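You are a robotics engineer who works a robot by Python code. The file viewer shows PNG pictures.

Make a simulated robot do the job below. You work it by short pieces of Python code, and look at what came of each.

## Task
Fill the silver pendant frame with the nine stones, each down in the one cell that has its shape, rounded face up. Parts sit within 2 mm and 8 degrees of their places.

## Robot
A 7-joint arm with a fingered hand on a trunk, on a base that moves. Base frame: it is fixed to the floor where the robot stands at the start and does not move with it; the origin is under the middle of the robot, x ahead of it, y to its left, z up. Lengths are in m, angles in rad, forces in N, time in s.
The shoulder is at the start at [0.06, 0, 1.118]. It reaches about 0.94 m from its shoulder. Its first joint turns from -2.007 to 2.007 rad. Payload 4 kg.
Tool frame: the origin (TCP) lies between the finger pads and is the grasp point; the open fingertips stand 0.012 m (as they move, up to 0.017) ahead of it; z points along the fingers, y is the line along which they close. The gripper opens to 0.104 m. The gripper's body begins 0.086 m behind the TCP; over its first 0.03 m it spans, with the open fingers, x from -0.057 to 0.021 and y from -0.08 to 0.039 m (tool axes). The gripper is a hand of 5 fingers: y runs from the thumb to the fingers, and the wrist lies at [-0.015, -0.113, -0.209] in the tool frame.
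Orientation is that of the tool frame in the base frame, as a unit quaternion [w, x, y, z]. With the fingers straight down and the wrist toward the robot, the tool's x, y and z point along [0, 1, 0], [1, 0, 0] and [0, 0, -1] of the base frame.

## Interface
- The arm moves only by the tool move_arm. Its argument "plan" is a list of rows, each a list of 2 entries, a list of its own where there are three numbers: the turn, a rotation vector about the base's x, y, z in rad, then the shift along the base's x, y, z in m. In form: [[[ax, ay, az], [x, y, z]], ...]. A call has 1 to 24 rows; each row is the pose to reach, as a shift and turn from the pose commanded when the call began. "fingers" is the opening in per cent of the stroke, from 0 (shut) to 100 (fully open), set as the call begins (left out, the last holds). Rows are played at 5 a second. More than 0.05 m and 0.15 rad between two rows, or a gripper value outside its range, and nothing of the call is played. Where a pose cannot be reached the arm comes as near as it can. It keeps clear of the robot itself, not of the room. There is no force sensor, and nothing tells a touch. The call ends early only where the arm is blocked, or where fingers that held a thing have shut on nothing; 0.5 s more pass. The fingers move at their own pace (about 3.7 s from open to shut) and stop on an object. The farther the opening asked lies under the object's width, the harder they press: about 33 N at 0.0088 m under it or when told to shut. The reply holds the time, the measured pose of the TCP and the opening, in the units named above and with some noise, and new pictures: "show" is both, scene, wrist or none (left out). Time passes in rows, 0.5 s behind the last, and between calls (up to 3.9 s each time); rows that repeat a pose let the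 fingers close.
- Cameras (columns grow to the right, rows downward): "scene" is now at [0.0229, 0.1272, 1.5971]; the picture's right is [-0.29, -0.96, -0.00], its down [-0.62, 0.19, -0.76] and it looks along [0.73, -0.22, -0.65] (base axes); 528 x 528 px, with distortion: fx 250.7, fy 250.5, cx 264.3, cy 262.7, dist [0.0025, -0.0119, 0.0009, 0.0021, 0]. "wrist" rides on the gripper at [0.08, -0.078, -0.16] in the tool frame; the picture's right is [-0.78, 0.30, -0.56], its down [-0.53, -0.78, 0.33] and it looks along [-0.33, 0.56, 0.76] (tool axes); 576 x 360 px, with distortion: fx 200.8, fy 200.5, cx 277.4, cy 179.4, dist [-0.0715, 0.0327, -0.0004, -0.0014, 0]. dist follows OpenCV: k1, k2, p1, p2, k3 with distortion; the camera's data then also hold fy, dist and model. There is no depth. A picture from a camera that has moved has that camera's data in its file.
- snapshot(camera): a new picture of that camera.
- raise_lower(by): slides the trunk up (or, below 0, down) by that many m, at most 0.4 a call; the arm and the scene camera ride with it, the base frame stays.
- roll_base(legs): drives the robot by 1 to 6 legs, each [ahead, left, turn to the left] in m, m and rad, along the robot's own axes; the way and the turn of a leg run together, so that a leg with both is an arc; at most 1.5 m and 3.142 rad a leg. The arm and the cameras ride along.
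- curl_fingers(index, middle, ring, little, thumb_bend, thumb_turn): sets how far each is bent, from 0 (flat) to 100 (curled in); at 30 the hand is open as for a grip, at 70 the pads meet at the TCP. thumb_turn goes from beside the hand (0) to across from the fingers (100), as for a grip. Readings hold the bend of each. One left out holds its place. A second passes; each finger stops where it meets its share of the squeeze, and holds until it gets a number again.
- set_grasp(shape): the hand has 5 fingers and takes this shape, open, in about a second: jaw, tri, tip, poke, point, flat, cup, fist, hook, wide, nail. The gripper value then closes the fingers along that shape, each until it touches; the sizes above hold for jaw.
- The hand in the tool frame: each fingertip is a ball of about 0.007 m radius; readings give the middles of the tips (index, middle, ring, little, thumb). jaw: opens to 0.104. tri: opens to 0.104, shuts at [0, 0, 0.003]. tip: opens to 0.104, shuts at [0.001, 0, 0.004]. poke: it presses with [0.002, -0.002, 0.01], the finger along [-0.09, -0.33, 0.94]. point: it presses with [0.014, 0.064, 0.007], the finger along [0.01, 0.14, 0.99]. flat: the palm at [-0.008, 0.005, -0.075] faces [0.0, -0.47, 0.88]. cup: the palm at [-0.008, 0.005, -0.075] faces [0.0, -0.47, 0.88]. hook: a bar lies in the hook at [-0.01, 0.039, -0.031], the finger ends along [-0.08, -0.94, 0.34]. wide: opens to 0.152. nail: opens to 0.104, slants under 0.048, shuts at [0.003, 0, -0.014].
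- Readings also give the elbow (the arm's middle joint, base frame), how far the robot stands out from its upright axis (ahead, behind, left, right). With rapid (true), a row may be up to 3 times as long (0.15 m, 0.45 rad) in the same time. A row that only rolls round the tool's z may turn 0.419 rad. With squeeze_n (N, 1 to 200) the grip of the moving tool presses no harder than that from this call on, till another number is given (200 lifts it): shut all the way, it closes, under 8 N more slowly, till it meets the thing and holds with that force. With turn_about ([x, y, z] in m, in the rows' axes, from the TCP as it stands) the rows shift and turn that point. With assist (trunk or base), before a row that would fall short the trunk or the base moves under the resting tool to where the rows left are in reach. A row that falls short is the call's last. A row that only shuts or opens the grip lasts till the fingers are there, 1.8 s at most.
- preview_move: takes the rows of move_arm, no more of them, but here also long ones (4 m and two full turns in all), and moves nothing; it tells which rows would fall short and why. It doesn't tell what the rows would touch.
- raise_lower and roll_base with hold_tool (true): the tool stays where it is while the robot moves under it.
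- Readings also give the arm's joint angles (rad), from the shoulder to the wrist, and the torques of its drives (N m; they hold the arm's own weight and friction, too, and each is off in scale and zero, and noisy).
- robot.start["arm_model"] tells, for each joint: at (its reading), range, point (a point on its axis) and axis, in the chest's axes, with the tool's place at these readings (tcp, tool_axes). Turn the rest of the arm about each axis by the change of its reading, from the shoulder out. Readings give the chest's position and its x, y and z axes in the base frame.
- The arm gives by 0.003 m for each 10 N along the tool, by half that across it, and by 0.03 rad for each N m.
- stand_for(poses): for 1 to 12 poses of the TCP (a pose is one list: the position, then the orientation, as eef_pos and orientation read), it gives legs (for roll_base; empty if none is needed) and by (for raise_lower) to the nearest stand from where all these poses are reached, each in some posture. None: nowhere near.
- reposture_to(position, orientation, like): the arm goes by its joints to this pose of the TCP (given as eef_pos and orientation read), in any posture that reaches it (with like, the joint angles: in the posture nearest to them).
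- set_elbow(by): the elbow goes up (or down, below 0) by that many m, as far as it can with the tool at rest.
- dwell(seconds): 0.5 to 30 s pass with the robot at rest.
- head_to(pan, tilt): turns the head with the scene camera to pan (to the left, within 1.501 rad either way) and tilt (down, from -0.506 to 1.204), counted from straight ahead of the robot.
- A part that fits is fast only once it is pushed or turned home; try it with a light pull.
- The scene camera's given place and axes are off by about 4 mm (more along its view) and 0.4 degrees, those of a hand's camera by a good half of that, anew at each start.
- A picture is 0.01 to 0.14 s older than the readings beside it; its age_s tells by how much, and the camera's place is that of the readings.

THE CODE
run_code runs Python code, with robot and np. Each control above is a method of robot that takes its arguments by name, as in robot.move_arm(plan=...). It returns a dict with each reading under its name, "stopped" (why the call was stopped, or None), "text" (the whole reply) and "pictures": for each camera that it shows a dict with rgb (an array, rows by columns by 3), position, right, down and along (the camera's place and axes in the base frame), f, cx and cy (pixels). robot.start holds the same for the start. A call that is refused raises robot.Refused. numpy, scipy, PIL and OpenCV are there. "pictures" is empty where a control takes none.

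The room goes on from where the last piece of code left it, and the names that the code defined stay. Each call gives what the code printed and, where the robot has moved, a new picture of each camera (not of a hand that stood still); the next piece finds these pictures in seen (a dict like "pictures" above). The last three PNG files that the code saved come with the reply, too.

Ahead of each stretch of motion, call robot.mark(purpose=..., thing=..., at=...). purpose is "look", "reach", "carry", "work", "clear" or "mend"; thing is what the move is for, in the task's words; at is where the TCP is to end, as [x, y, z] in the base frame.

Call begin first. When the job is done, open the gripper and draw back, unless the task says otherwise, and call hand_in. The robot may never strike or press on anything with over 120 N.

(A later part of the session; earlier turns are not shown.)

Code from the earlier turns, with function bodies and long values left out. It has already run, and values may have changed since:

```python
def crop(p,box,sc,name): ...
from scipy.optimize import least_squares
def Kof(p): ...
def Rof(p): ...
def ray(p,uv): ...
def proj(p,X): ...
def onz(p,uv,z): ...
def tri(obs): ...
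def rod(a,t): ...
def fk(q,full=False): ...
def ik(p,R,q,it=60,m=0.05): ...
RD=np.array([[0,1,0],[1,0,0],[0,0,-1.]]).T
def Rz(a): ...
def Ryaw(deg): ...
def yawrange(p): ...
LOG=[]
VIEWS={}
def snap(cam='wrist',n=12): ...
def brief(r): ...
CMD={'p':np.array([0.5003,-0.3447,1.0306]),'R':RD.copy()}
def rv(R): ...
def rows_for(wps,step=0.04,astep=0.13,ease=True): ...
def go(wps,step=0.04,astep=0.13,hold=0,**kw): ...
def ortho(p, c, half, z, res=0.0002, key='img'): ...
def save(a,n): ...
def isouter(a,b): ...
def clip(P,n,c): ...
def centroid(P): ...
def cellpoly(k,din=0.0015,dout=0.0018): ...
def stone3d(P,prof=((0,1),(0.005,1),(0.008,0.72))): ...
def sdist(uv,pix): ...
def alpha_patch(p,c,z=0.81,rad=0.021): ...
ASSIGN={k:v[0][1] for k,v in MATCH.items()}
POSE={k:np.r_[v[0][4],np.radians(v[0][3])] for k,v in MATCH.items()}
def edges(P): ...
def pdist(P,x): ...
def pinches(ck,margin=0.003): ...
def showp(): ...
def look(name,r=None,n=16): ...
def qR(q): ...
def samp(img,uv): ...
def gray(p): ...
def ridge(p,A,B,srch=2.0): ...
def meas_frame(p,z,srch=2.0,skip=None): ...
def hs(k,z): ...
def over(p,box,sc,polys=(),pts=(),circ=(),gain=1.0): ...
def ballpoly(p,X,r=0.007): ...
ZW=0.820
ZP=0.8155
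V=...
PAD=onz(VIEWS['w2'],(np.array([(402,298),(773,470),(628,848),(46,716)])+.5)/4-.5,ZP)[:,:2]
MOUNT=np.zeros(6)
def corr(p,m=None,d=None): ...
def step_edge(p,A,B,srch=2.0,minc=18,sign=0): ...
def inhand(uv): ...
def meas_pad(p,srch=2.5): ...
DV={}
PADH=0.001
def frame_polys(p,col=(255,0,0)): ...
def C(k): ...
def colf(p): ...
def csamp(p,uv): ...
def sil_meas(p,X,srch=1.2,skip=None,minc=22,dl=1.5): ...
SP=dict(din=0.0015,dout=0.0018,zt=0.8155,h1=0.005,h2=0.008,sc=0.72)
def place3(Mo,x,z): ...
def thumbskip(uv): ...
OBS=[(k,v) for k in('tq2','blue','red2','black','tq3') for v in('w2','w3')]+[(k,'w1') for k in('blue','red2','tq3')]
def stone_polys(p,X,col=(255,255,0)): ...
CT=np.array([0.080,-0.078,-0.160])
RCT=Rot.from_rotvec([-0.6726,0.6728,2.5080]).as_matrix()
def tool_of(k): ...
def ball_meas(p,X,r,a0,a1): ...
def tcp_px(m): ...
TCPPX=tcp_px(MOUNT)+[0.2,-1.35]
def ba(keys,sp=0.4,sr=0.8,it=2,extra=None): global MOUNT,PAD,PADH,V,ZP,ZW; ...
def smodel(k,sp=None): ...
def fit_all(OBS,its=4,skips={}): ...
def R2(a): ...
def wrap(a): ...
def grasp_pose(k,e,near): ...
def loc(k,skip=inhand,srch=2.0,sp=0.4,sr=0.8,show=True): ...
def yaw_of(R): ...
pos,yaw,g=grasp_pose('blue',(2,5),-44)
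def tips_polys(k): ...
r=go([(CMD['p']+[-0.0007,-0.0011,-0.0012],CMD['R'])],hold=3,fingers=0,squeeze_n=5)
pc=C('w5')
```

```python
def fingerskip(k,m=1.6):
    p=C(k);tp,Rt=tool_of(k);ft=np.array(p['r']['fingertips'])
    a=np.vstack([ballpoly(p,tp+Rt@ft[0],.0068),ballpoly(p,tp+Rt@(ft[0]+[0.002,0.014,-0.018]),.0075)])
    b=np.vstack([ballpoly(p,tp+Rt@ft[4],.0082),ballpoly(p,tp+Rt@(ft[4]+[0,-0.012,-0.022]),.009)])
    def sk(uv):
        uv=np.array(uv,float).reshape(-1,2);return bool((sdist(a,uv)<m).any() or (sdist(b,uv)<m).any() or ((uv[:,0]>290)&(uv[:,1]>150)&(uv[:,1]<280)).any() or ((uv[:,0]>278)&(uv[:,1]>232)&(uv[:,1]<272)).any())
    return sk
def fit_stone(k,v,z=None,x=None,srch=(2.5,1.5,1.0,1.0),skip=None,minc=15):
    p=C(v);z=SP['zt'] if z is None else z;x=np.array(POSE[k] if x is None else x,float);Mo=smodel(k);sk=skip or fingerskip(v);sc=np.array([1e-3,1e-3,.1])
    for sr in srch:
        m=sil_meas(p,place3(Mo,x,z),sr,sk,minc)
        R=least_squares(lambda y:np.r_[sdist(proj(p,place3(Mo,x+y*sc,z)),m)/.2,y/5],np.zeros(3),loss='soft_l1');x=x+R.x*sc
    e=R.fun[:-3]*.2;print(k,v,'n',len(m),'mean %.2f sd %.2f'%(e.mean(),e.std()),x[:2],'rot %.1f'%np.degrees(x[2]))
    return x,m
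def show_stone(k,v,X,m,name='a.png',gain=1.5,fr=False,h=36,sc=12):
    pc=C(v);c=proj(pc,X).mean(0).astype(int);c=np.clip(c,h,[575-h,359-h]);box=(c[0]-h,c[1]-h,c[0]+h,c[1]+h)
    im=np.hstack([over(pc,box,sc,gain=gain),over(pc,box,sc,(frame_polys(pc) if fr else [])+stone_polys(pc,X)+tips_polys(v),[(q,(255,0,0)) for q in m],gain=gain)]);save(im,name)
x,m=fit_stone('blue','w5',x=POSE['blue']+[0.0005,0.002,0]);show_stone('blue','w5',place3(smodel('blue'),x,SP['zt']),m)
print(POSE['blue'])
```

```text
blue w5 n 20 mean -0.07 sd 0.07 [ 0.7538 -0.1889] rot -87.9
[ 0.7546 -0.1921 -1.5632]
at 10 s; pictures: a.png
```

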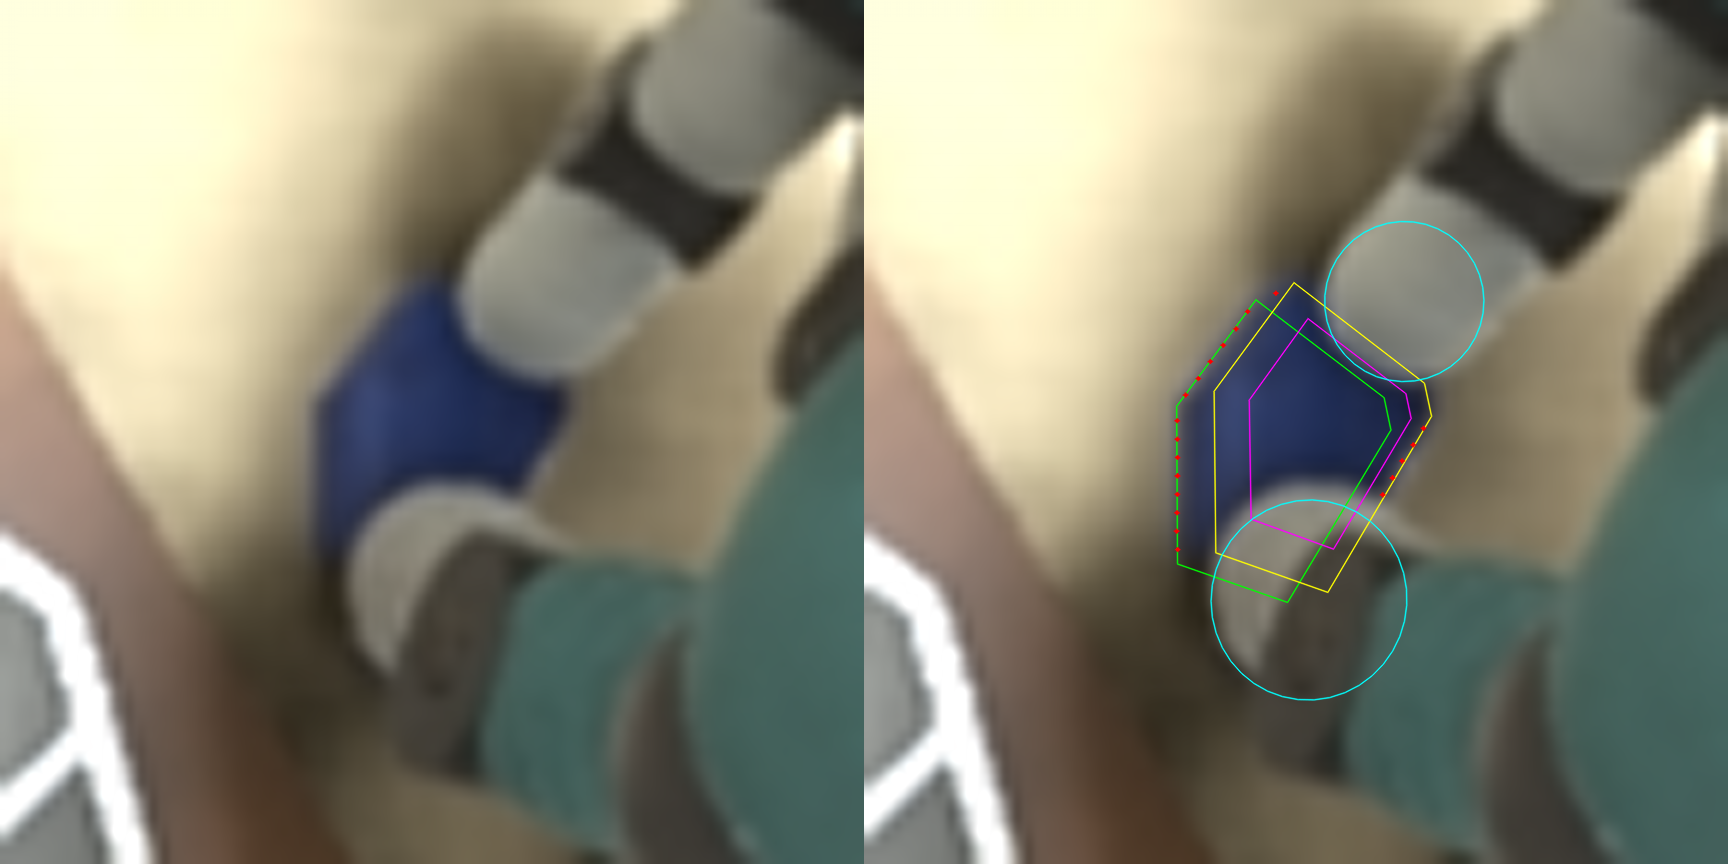

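```python
POSE['blue']=x;pos,yaw,g=grasp_pose('blue',(2,5),-44);print(pos,yaw)
robot.mark(purpose='mend',thing='blue stone',at=[*pos,0.8235])
off=np.array([0.0002,0.0018,0.0012])
r=go([(CMD['p']+[0,0,0.0005],CMD['R']),(np.r_[pos,0.8268]-off,Ryaw(yaw),0.0015),(np.r_[pos,0.8235]-off,Ryaw(yaw),0.0012)],fingers=29);print(r['fingertips'],r['joint torques'])
p=look('w6');tp,Rt=loc('w6')
x,m=fit_stone('blue','w6');show_stone('blue','w6',place3(smodel('blue'),x,SP['zt']),m)
```

```text
[ 0.7523 -0.1896] -42.5133333917141
{'stopped': None, 'time': 12.3, 'eef_pos': [0.7514, -0.1916, 0.8242], 'orientation': [-0.002, 0.916, 0.401, 0.0], 'width': 0.0293, 'bend': [58.0, 93.0, 95.0, 96.0, 60.0, 100.0], 'joint angles': [0.503, 0.932, 0.346, 1.721, 1.314, -0.506, -1.08], 'chest position': [0.1612, -0.0204, 1.1185]}
[[-0.0001, 0.0219, 0.0041], [-0.0084, -0.0045, -0.0467], [-0.0248, -0.0073, -0.0557], [-0.0362, -0.0076, -0.0617], [0.0, -0.0216, 0.0031]] [-1.78, -13.41, 2.41, -3.54, -0.09, 0.03, -0.07]
w6 n 55 17 rms 0.08 dv [ 1.31 -0.4   1.22 -0.6  -0.16 -0.53] tcp [ 0.7522 -0.1908  0.8242] act-cmd [0.13 0.62 1.9 ] [ 1.9  3.2 -1.8]
blue w6 n 36 mean -0.09 sd 0.18 [ 0.7542 -0.1894] rot -89.7
at 12 s; pictures: scene, wrist, a.png
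```

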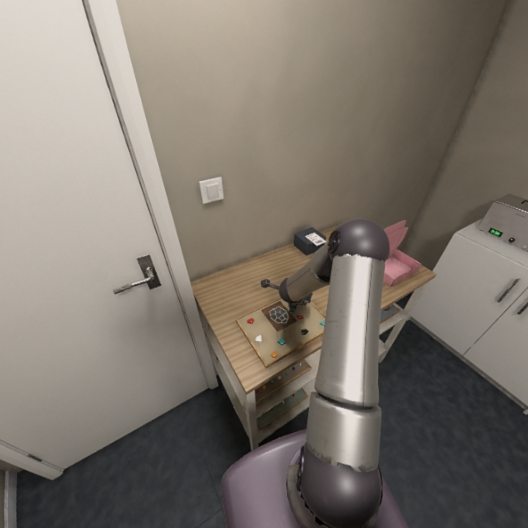

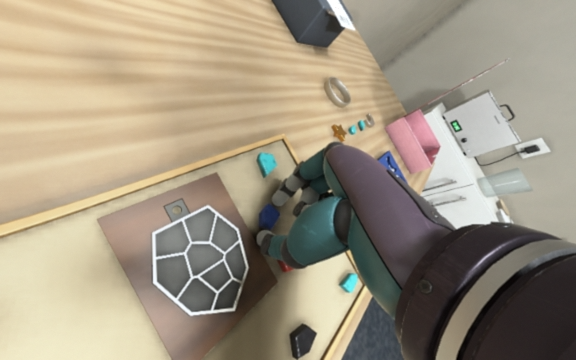

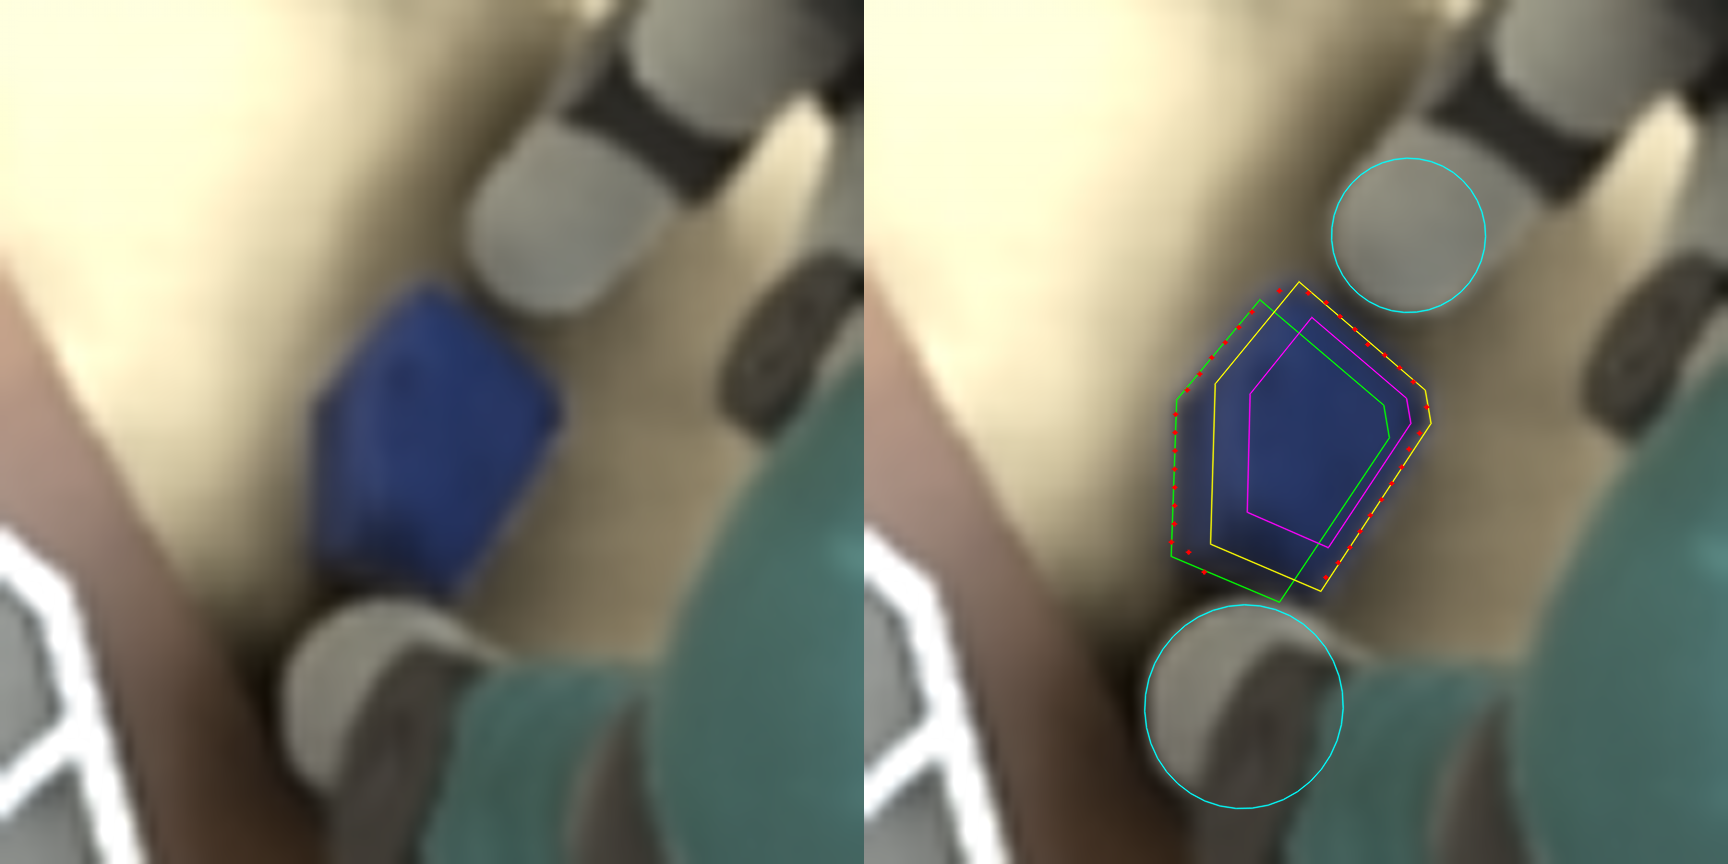

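```python
POSE['blue']=x
r=go([(CMD['p']+[0.0004,0.0006,0.0012],CMD['R'])],hold=4,fingers=0,squeeze_n=3);print(r['fingertips'],r['joint torques'])
p=look('w7');tp,Rt=loc('w7')
x,m=fit_stone('blue','w7');show_stone('blue','w7',place3(smodel('blue'),x,SP['zt']),m)
```

```text
{'stopped': None, 'time': 13.7, 'eef_pos': [0.751, -0.1899, 0.8254], 'orientation': [-0.002, 0.916, 0.401, 0.0], 'width': 0.0175, 'bend': [61.0, 96.0, 98.0, 99.0, 65.0, 100.0], 'joint angles': [0.501, 0.93, 0.346, 1.723, 1.318, -0.508, -1.079], 'chest position': [0.1614, -0.0203, 1.1185]}
[[0.0, 0.0185, 0.0042], [-0.008, -0.0037, -0.0524], [-0.0252, -0.0069, -0.0602], [-0.0361, -0.0072, -0.0658], [0.0001, -0.0154, 0.0026]] [-1.87, -14.89, 2.52, -3.97, -0.06, -0.14, -0.09]
w7 n 55 14 rms 0.10 dv [ 0.15 -0.89  0.13 -0.77  0.06  0.34] tcp [ 0.7522 -0.1891  0.8245] act-cmd [-0.28  1.74  1.  ] [ 2.   2.9 -2.7]
blue w7 n 25 mean -0.09 sd 0.12 [ 0.7552 -0.1893] rot -89.4
at 14 s; pictures: scene, wrist, a.png
```

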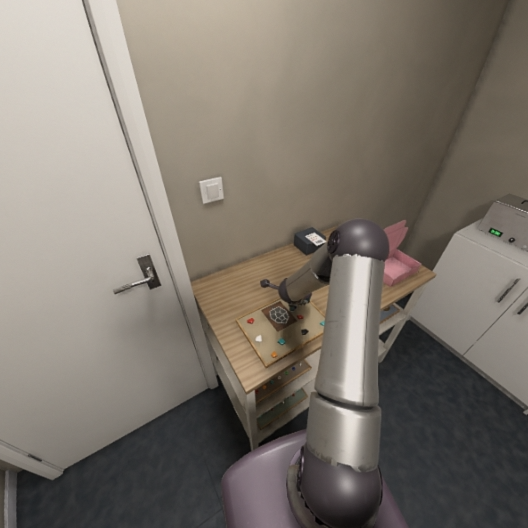

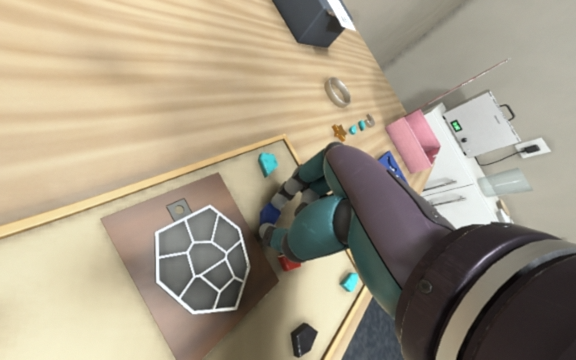

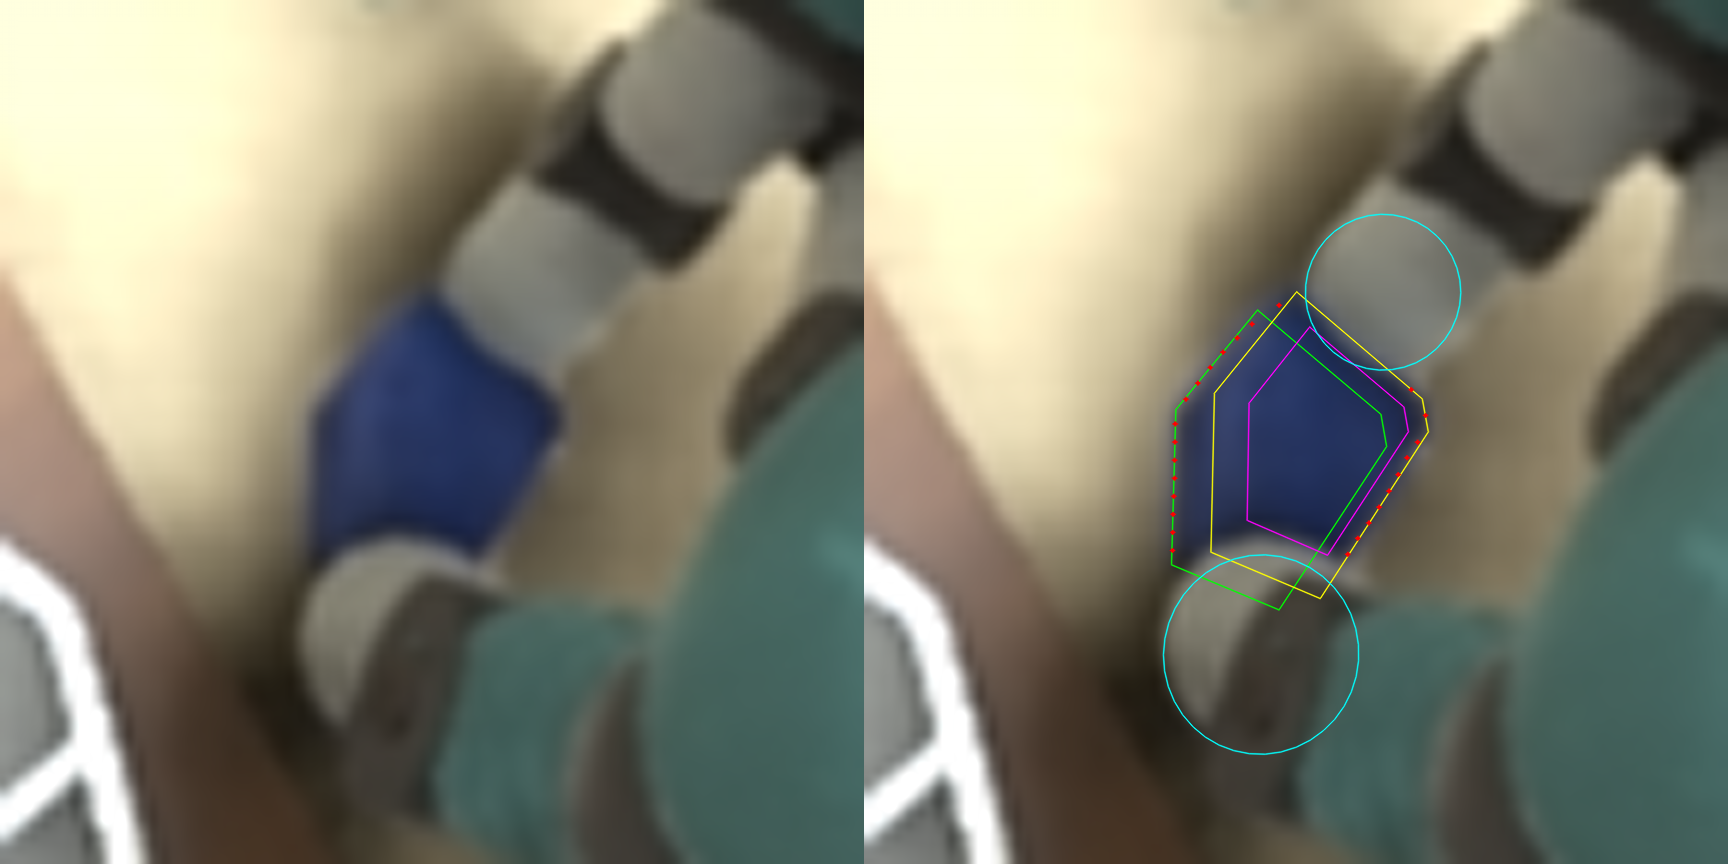

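```python
loc.__defaults__=(inhand,2.0,0.7,1.0,True)
HELD={}
def set_held(k,v,x,z=None):
    tp,Rt=tool_of(v);z=SP['zt'] if z is None else z
    HELD.update(k=k,p=Rt.T@(np.r_[x[:2],z]-tp),R=Rt.T@Rz(x[2]),v=v);print('held at',HELD['p']*1e3)
def place_tcp(zb):
    """tool pose (upright) that puts the held stone over its cell with its bottom at zb"""
    c=centroid(cellpoly(ASSIGN[HELD['k']]));R=Ryaw(yaw_of(HELD['R'].T));return np.r_[c,zb]-R@HELD['p'],R
def arc(p1,yaw1,ztop,yaw0=None,up=(0.005,0.013),down=(0.005,)):
    p0=CMD['p'];y0=yaw_of(CMD['R']) if yaw0 is None else yaw0;p1=np.array(p1,float)
    n=int(np.ceil(max(np.linalg.norm((p1-p0)[:2])/0.036,abs(np.radians(yaw1-y0))/0.142,1)))+1
    w=np.ones(n);w[0]=w[-1]=.5;f=np.cumsum(w)/w.sum()
    wps=[(p0+[0,0,u],CMD['R']) for u in up];za=p0[2]+(up[-1] if up else 0);zb=p1[2]+(down[0]+0.007 if down else 0)
    for i,t in enumerate(f):
        u=(i+1)/n;z=za+(zb-za)*u;z+=max(0,ztop-z)*min(1,2.2*np.sin(np.pi*u))
        wps.append((np.r_[(p0+(p1-p0)*t)[:2],z],Ryaw(y0+(yaw1-y0)*t)))
    if down: wps+=[(p1+[0,0,d],Ryaw(yaw1)) for d in down]+[(p1,Ryaw(yaw1))]
    return wps
def goarc(*a,hold=0,fingers=None,**k):
    kw={} if fingers is None else dict(fingers=fingers)
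    return go(arc(*a,**k),step=0.049,astep=0.149,hold=hold,**kw)
def held_world(v):
    tp,Rt=tool_of(v);p=tp+Rt@HELD['p'];R=Rt@HELD['R'];return p,R
def check_held(v,name='a.png',gain=1.5):
    k=HELD['k'];p,R=held_world(v);x0=np.r_[p[:2],np.arctan2(R[1,0],R[0,0])];c=centroid(cellpoly(ASSIGN[k]))
    x,m=fit_stone(k,v,z=p[2],x=x0,srch=(1.5,1.0,1.0))
    print('pred err mm',((x0[:2]-c)*1e3).round(2),'deg %.1f'%np.degrees(x0[2]),'| seen err',((x[:2]-c)*1e3).round(2),'deg %.1f'%np.degrees(x[2]),'| bottom over wall %.1f'%((p[2]-ZW)*1e3))
    show_stone(k,v,place3(smodel(k),x,p[2]),m,name,gain,fr=True);return x0,x,p[2]
tp,Rt=loc('w7');x,m=fit_stone('blue','w7');set_held('blue','w7',x)
pt,Rp=place_tcp(ZW+0.003);print(pt,yaw_of(Rp))
robot.mark(purpose='carry',thing='blue stone',at=(pt-[0,0,0.005]).tolist())
r=goarc(pt-[0,0.001,0.0005],yaw_of(Rp),0.85);print(r['fingertips'],r['joint torques'])
p=look('w8');tp,Rt=loc('w8');check_held('w8')
```

```text
w7 n 55 14 rms 0.10 dv [ 0.16 -0.88  0.13 -0.84  0.16  0.4 ] tcp [ 0.7522 -0.1891  0.8245] act-cmd [-0.28  1.74  1.  ] [ 2.   3.  -2.7]
blue w7 n 25 mean -0.09 sd 0.12 [ 0.7552 -0.1893] rot -89.4
held at [1.7909 2.3986 9.9949]
[ 0.7145 -0.1144  0.8333] 46.69924281955159
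{'stopped': 'stopped in row 6: the held thing left the tool; the commanded pose is now the measured one', 'time': 15.3, 'eef_pos': [0.7407, -0.1704, 0.8509], 'orientation': [-0.001, 0.814, 0.581, -0.003], 'width': 0.0, 'bend': [68.0, 93.0, 95.0, 96.0, 70.0, 100.0], 'joint angles': [0.604, 0.84, 0.386, 1.815, 1.028, -0.262, -1.196], 'chest position': [0.1613, -0.0205, 1.1185]}
[[0.0011, 0.0078, 0.0039], [-0.0095, -0.0037, -0.047], [-0.025, -0.0074, -0.0553], [-0.0368, -0.0084, -0.0617], [0.0001, -0.0052, 0.0024]] [-2.17, -14.92, 2.81, -5.37, -0.24, -0.29, -0.05]
w8 n 55 15 rms 0.10 dv [ 0.75 -1.04 -0.05 -0.58 -0.2  -0.99] tcp [ 0.7418 -0.1698  0.8505] act-cmd [ 27.3  -54.36  17.74] [   -6.2     3.2 -1146.8]
blue w8 n 6 mean -0.04 sd 0.16 [ 0.7444 -0.171 ] rot -55.2
pred err mm [ 29.75 -57.46] deg -65.7 | seen err [ 29.56 -59.55] deg -55.2 | bottom over wall 20.2
at 15 s; pictures: scene, wrist, a.png
```

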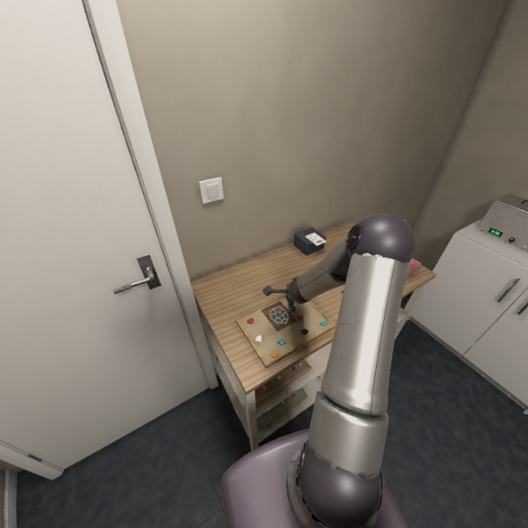

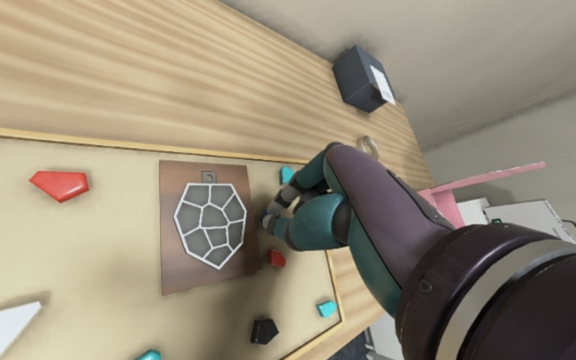

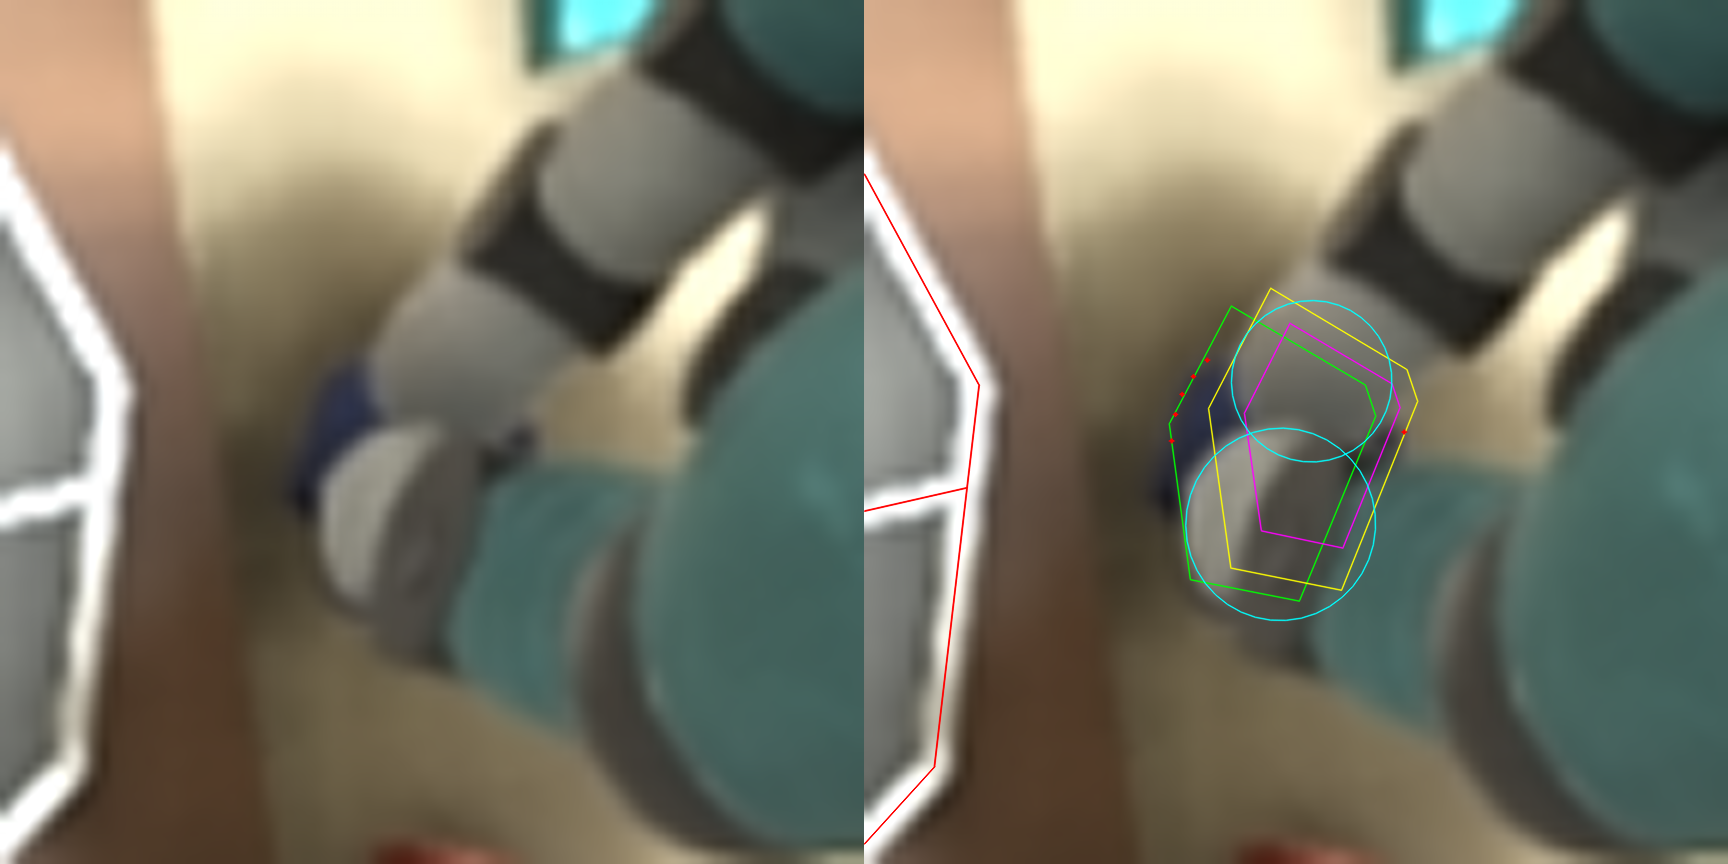

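```python
CMD['p'],CMD['R']=tool_of('w8')
robot.mark(purpose='mend',thing='blue stone',at=[0.754,-0.190,0.82])
r=robot.set_grasp(shape='nail');LOG.append(r);print(r['fingertips'])
r=go([([0.7535,-0.191,0.84],Ryaw(-44))],astep=0.1,fingers=29);print(r['fingertips'],r['joint torques'])
p=look('w9');tp,Rt=loc('w9')
pc=C('w9');save(np.hstack([over(pc,(235,170,315,270),11,gain=1.5),over(pc,(235,170,315,270),11,stone_polys(pc,place3(smodel('blue'),POSE['blue'],SP['zt']))+tips_polys('w9'),gain=1.5)]),'a.png')
```

```text
[[0.0003, 0.0536, 0.0038], [-0.0095, -0.0037, -0.047], [-0.025, -0.0074, -0.0553], [-0.0368, -0.0084, -0.0617], [0.0009, -0.0568, 0.0017]]
{'stopped': None, 'time': 17.8, 'eef_pos': [0.752, -0.1912, 0.84], 'orientation': [0.0, 0.92, 0.392, -0.001], 'width': 0.0322, 'bend': [70.0, 93.0, 95.0, 96.0, 47.0, 100.0], 'joint angles': [0.482, 0.887, 0.328, 1.728, 1.401, -0.506, -1.129], 'chest position': [0.162, -0.0196, 1.1181]}
[[0.0012, 0.0222, -0.0133], [-0.0095, -0.0037, -0.047], [-0.0254, -0.0074, -0.0554], [-0.0357, -0.0079, -0.0624], [0.0014, -0.0249, -0.0145]] [-1.93, -15.45, 1.6, -5.35, -0.37, -0.51, 0.01]
w9 n 54 16 rms 0.07 dv [ 0.34 -0.41  1.62 -0.57  0.07 -0.57] tcp [ 0.7527 -0.1905  0.8402] act-cmd [-0.78  0.47  0.22] [-1.8  2.9  3.7]
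at 18 s; pictures: scene, wrist, a.png
```

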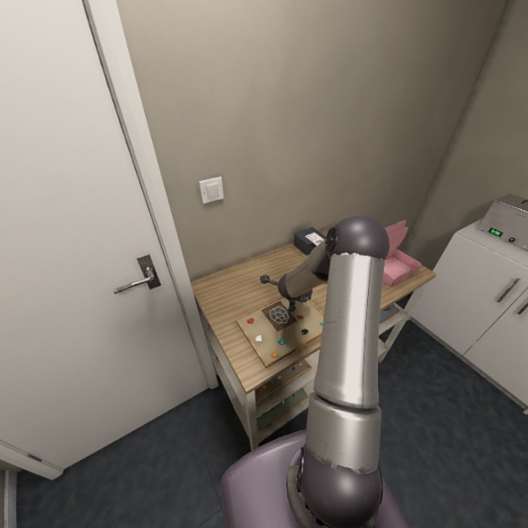

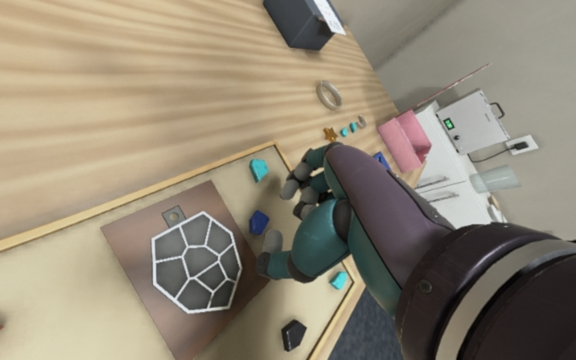

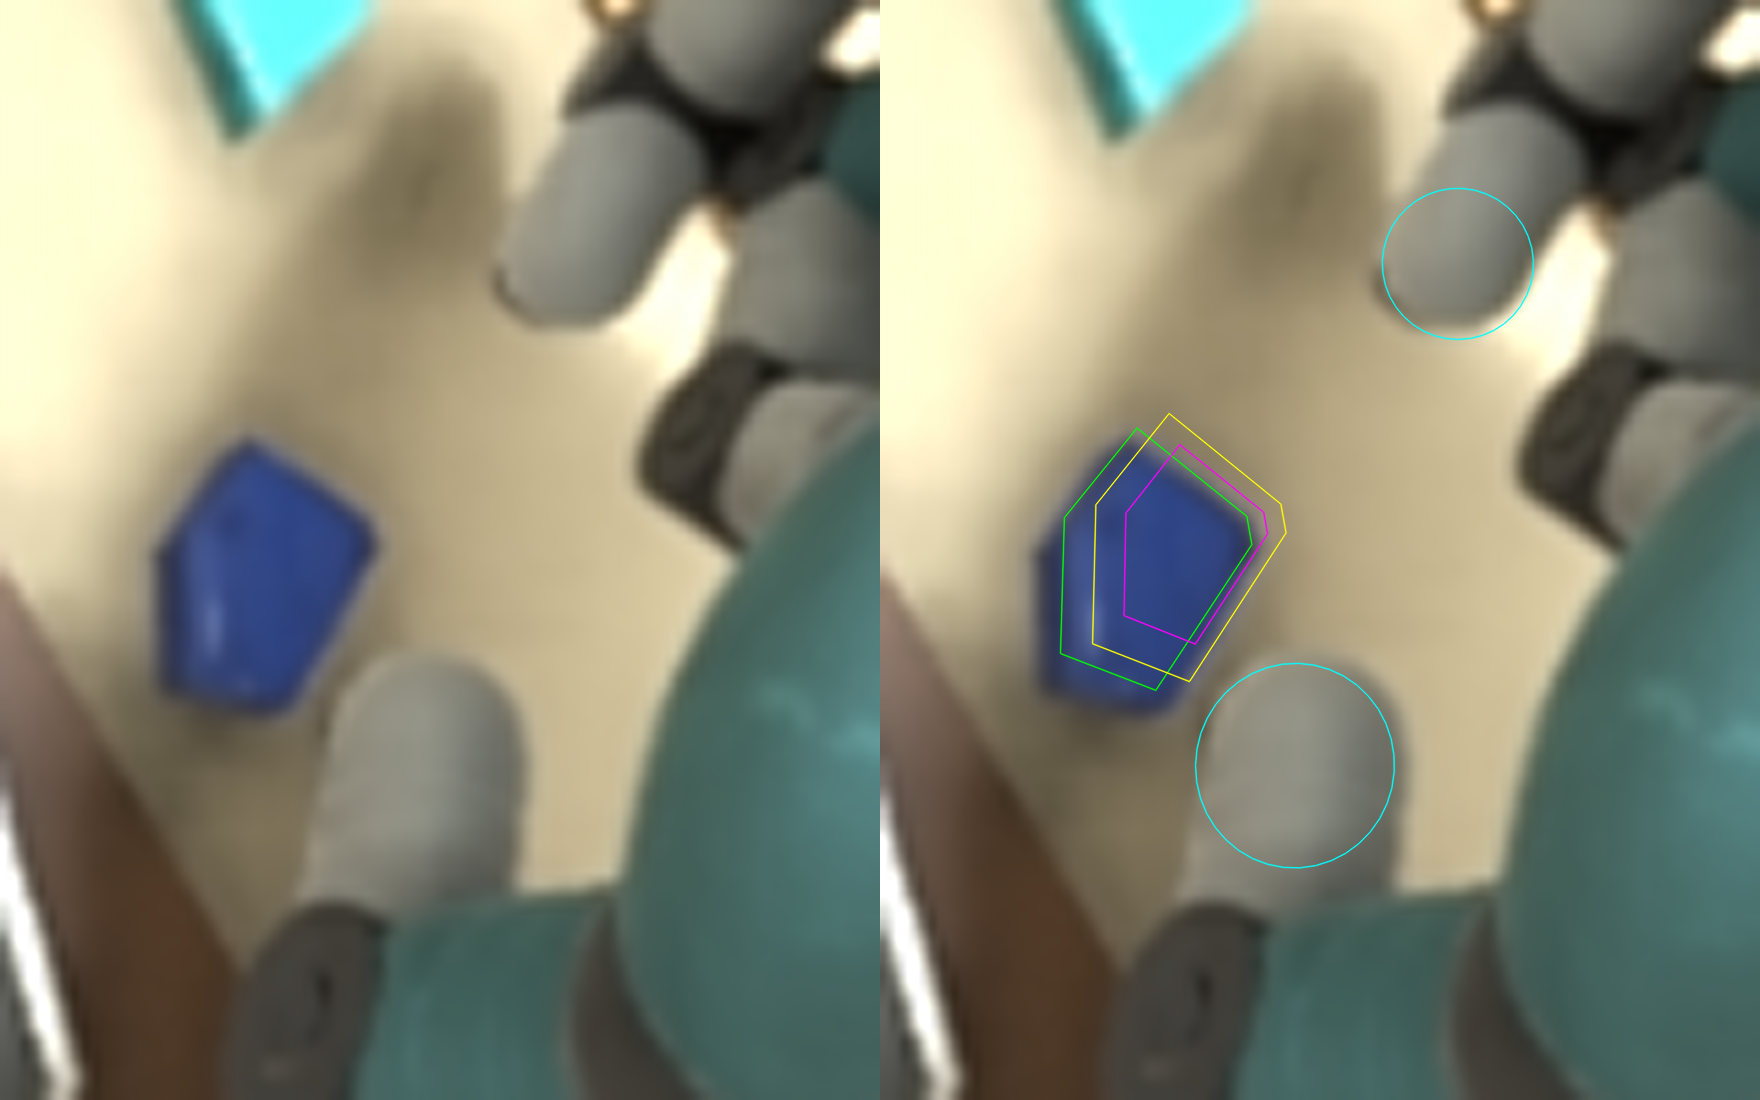

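```python
M=ba(['w1','w2','w3','w4','w5','w6','w7','w8','w9'],sp=0.7,sr=1.0,it=1)
SP['zt']=ZW-0.0058
x,m=fit_stone('blue','w9',x=POSE['blue']+[-0.0015,0.0035,0.07]);POSE['blue']=x
OBS=[(k,v) for k in('tq2','red2','black','tq3') for v in('w2','w3')]+[('blue','w9'),('black','w8'),('black','w9'),('black','w6'),('red2','w8'),('tq3','w8'),('tq2','w6'),('red1','w8'),('red1','w1')]
x,m=fit_stone('red1','w8',srch=(4,3,2,1.5,1));POSE['red1']=x
Ms=fit_all(OBS,skips={'w3':thumbskip})
cellpoly.__defaults__=(SP['din'],SP['dout'])
show_stone('red1','w8',place3(smodel('red1'),POSE['red1'],SP['zt']),Ms[-2],'b.png',gain=1)
pos,yaw,g=grasp_pose('blue',(2,5),-44);print(pos,yaw)
pos2,yaw2,g2=grasp_pose('blue',(1,4),30);print(pos2,yaw2)
```

```text
w1 55 24 rms 0.12 0.10 [-0.06  0.31  0.97  0.37 -0.27  0.05]
w2 55 24 rms 0.05 0.09 [-0.23  0.57 -0.23  0.13  0.47  0.03]
w3 55 17 rms 0.05 0.08 [-0.16 -0.13 -1.08  0.07  0.1   1.84]
w4 55 16 rms 0.03 0.07 [-0.89  0.2   0.3  -0.06  0.26 -0.42]
w5 55 16 rms 0.03 0.07 [0.17 0.56 0.14 0.14 0.07 0.16]
w6 55 17 rms 0.05 0.08 [ 0.99 -0.16  0.39 -0.08 -0.35 -0.14]
w7 55 14 rms 0.07 0.06 [-0.12 -0.65 -0.71 -0.3   0.18  0.73]
w8 55 15 rms 0.06 0.13 [ 0.43 -0.69 -0.79 -0.16 -0.23 -0.86]
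w9 54 16 rms 0.04 0.04 [ 0.09 -0.13  0.76 -0.17  0.   -0.22]
mount [-0.25  0.05  0.81  1.84  0.62 -7.38] sd [0.5  0.66 1.57 2.08 1.65 2.92 1.23 1.24 0.43] ZW 0.8193 ZP 0.8150 padh 0.0023
blue w9 n 39 mean -0.05 sd 0.18 [ 0.7523 -0.1855] rot -85.3
red1 w8 n 93 mean 0.10 sd 0.16 [ 0.7438 -0.0114] rot 132.6
[(('tq2', 'w2'), 34, -0.02, 0.35), (('tq2', 'w3'), 36, -0.06, 0.21), (('red2', 'w2'), 38, 0.08, 0.07), (('red2', 'w3'), 15, 0.01, 0.11), (('black', 'w2'), 76, 0.04, 0.13), (('black', 'w3'), 50, -0.01, 0.17), (('tq3', 'w2'), 47, -0.09, 0.26), (('tq3', 'w3'), 27, 0.04, 0.26), (('blue', 'w9'), 39, -0.1, 0.18), (('black', 'w8'), 51, -0.14, 0.25), (('black', 'w9'), 53, 0.01, 0.11), (('black', 'w6'), 49, 0.04, 0.19), (('red2', 'w8'), 29, 0.02, 0.3), (('tq3', 'w8'), 31, -0.02, 0.37), (('tq2', 'w6'), 40, -0.06, 0.17), (('red1', 'w8'), 93, 0.05, 0.13), (('red1', 'w1'), 26, 0.02, 0.11)]
{'din': np.float64(0.00118), 'dout': np.float64(0.0016), 'zt': np.float64(0.8136), 'h1': np.float64(0.0065)} [0.0278 0.04   0.0517 0.0698]
[ 0.7508 -0.1861] -39.681983537461406
[ 0.7545 -0.1876] 36.502314918421646
at 18 s; pictures: b.png
```

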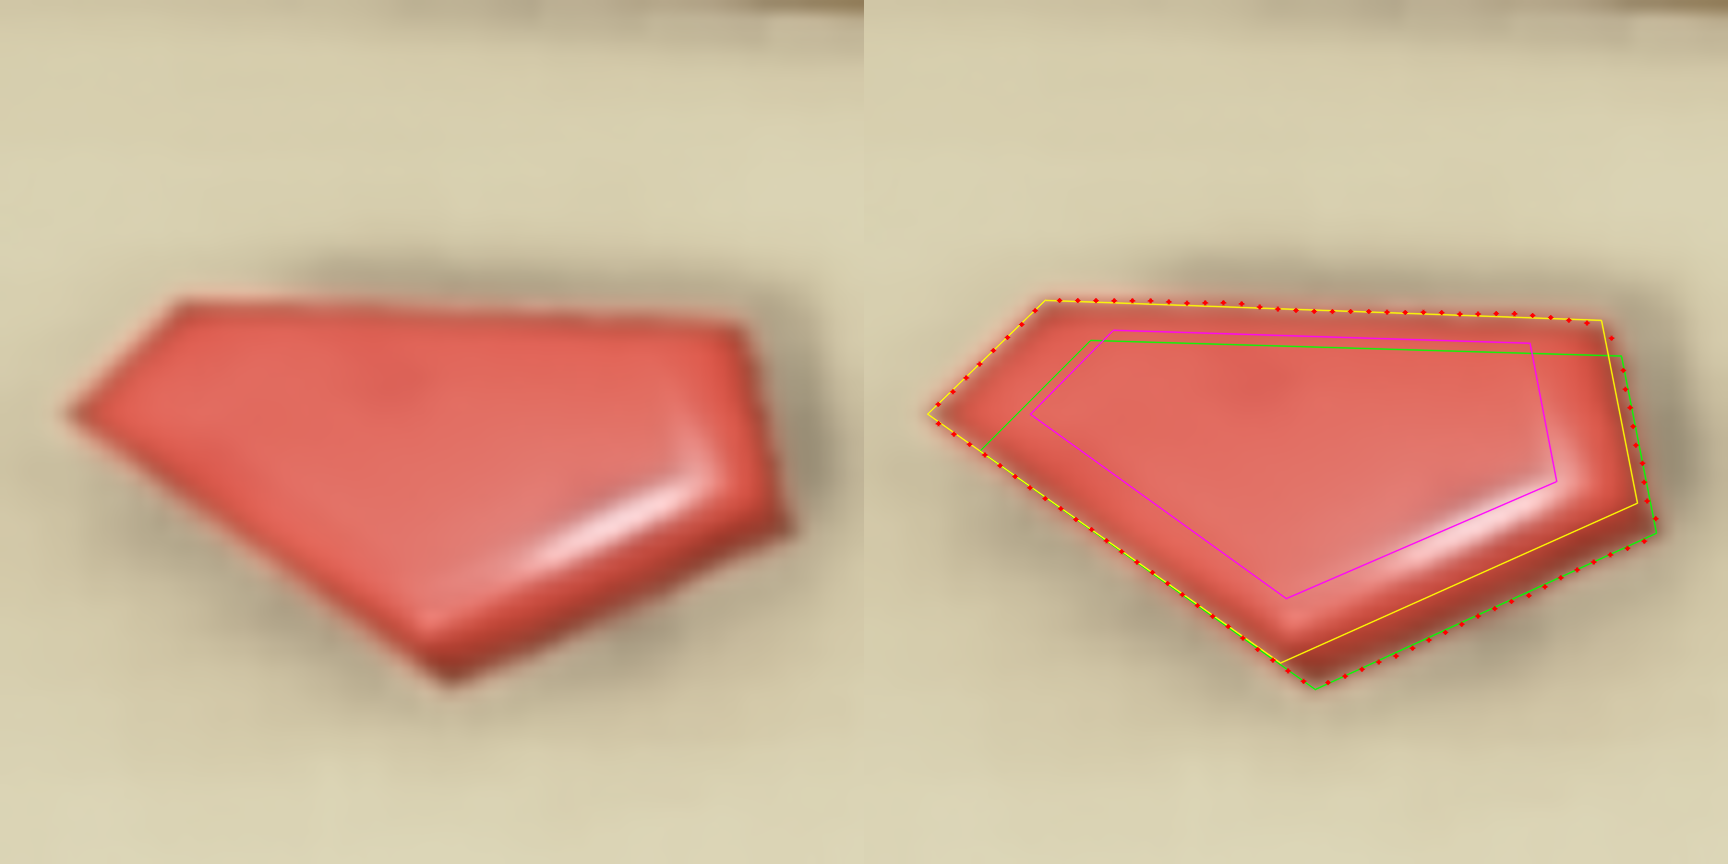

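```python
NOFF=np.array([0.0018,-0.0006,0])
Rg=Ryaw(yaw);tg=np.r_[pos,SP['zt']-0.0055]-Rg@NOFF;off=np.array([-0.0005,0.001,0.0])
r=go([(tg+[0,0,0.012]-off,Rg,0.012),(tg+[0,0,0.004]-off,Rg),(tg-off,Rg,0.002)]);print(r['fingertips'],r['joint torques'])
p=look('w10');tp,Rt=loc('w10')
x,m=fit_stone('blue','w10');show_stone('blue','w10',place3(smodel('blue'),x,SP['zt']),m,h=44,sc=10)
```

```text
{'stopped': None, 'time': 19.2, 'eef_pos': [0.7491, -0.189, 0.8085], 'orientation': [-0.003, 0.906, 0.424, 0.0], 'width': 0.0306, 'bend': [70.0, 93.0, 95.0, 96.0, 50.0, 100.0], 'joint angles': [0.492, 0.958, 0.316, 1.726, 1.21, -0.466, -1.012], 'chest position': [0.1621, -0.0196, 1.1181]}
[[0.003, 0.0227, -0.0138], [-0.0095, -0.0037, -0.047], [-0.0254, -0.0074, -0.0554], [-0.0373, -0.0077, -0.0619], [0.002, -0.0223, -0.0151]] [-1.5, -15.81, 2.25, -4.52, -0.37, -0.65, 0.0]
w10 n 49 14 rms 0.04 dv [ 0.6  -0.21 -0.07 -0.13 -0.27  0.04] tcp [ 0.75   -0.1877  0.8075] act-cmd [-0.64  1.19 -0.57] [ 5.1  5.6 -0.6]
blue w10 n 40 mean -0.01 sd 0.28 [ 0.7523 -0.1855] rot -86.9
at 19 s; pictures: scene, wrist, a.png
```

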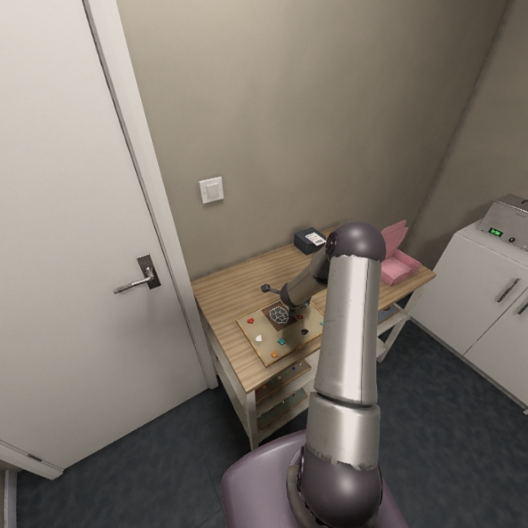

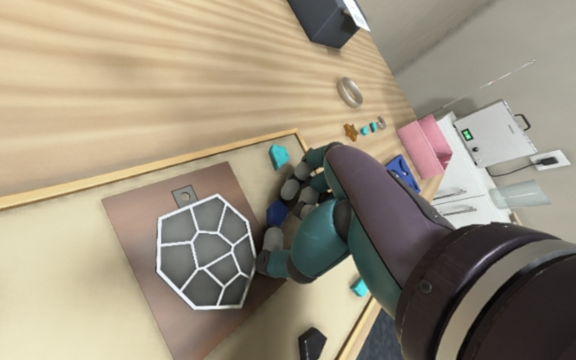

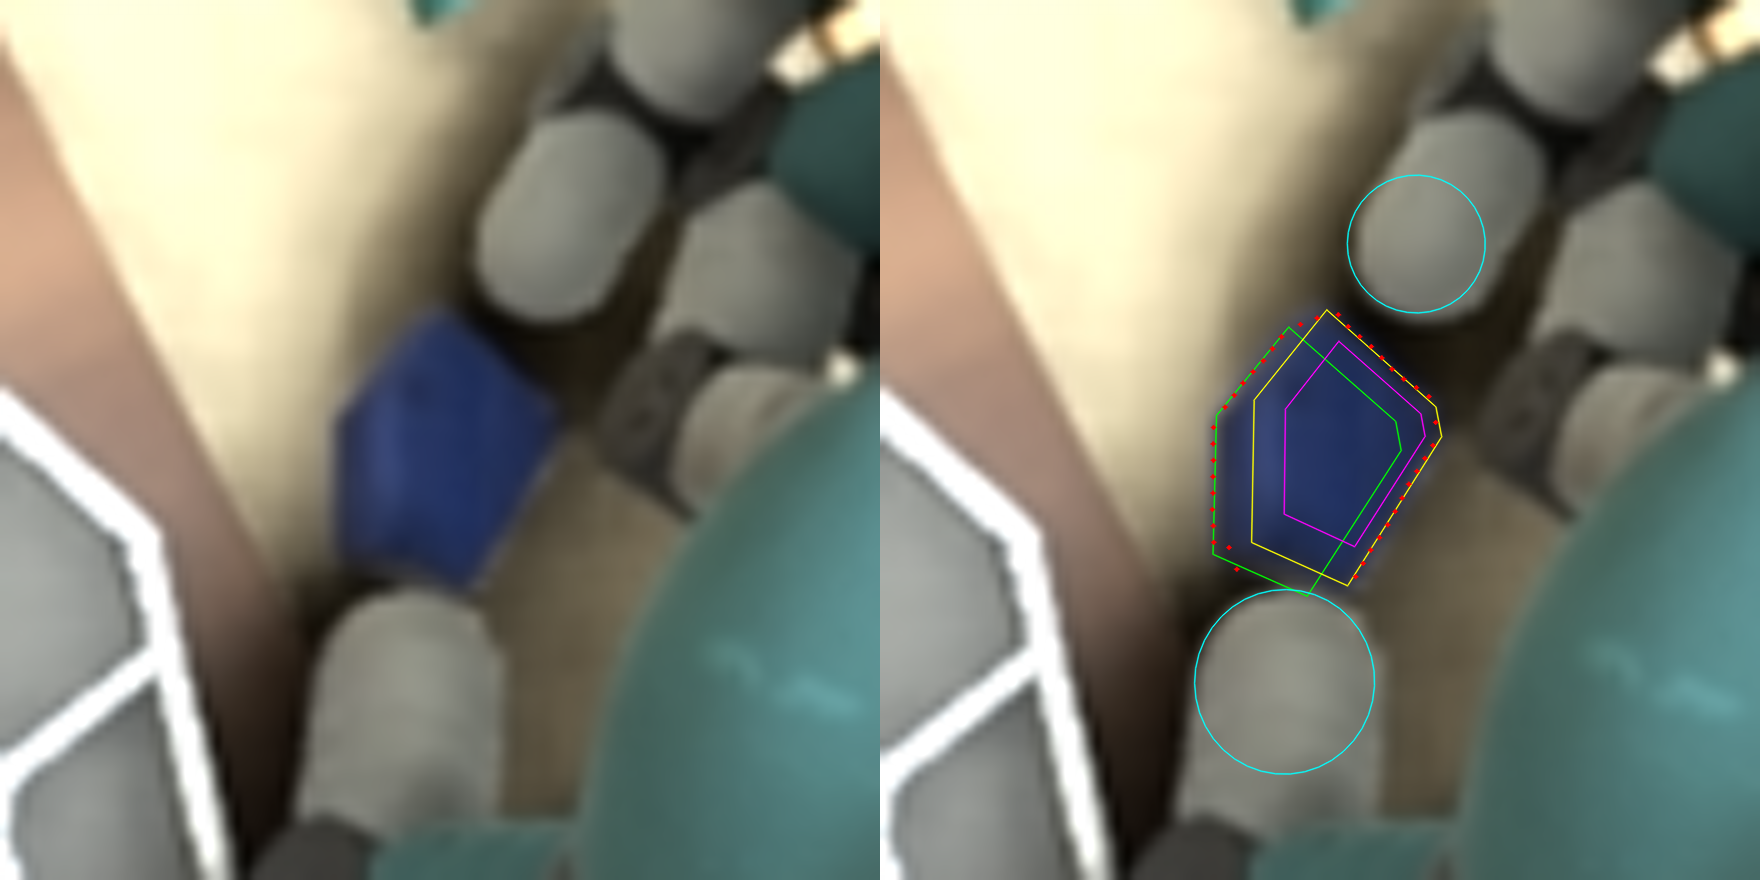

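```python
r=go([(CMD['p']+[0.0003,0.0003,-0.0014],CMD['R'])],hold=4,fingers=0,squeeze_n=5);print(r['fingertips'],r['joint torques'])
p=look('w11');tp,Rt=loc('w11')
x,m=fit_stone('blue','w11');show_stone('blue','w11',place3(smodel('blue'),x,SP['zt']),m,gain=1.8)
```

```text
{'stopped': None, 'time': 20.7, 'eef_pos': [0.7494, -0.1892, 0.8084], 'orientation': [-0.004, 0.905, 0.425, 0.0], 'width': 0.0172, 'bend': [73.0, 97.0, 99.0, 100.0, 50.0, 100.0], 'joint angles': [0.492, 0.962, 0.318, 1.724, 1.204, -0.468, -1.007], 'chest position': [0.1618, -0.0195, 1.1181]}
[[0.0033, 0.0146, -0.012], [-0.0098, -0.0032, -0.0541], [-0.0246, -0.0077, -0.0605], [-0.0363, -0.0085, -0.067], [0.003, -0.017, -0.0146]] [-1.47, -15.87, 2.09, -4.86, -0.22, -0.47, -0.04]
w11 n 50 14 rms 0.05 dv [ 1.71 -0.86  0.42 -0.21 -0.06 -0.04] tcp [ 0.7497 -0.1871  0.8063] act-cmd [-1.22  1.43 -0.38] [4.3 2.4 0.3]
blue w11 n 24 mean -0.07 sd 0.15 [ 0.7519 -0.1844] rot -86.5
at 21 s; pictures: scene, wrist, a.png
```

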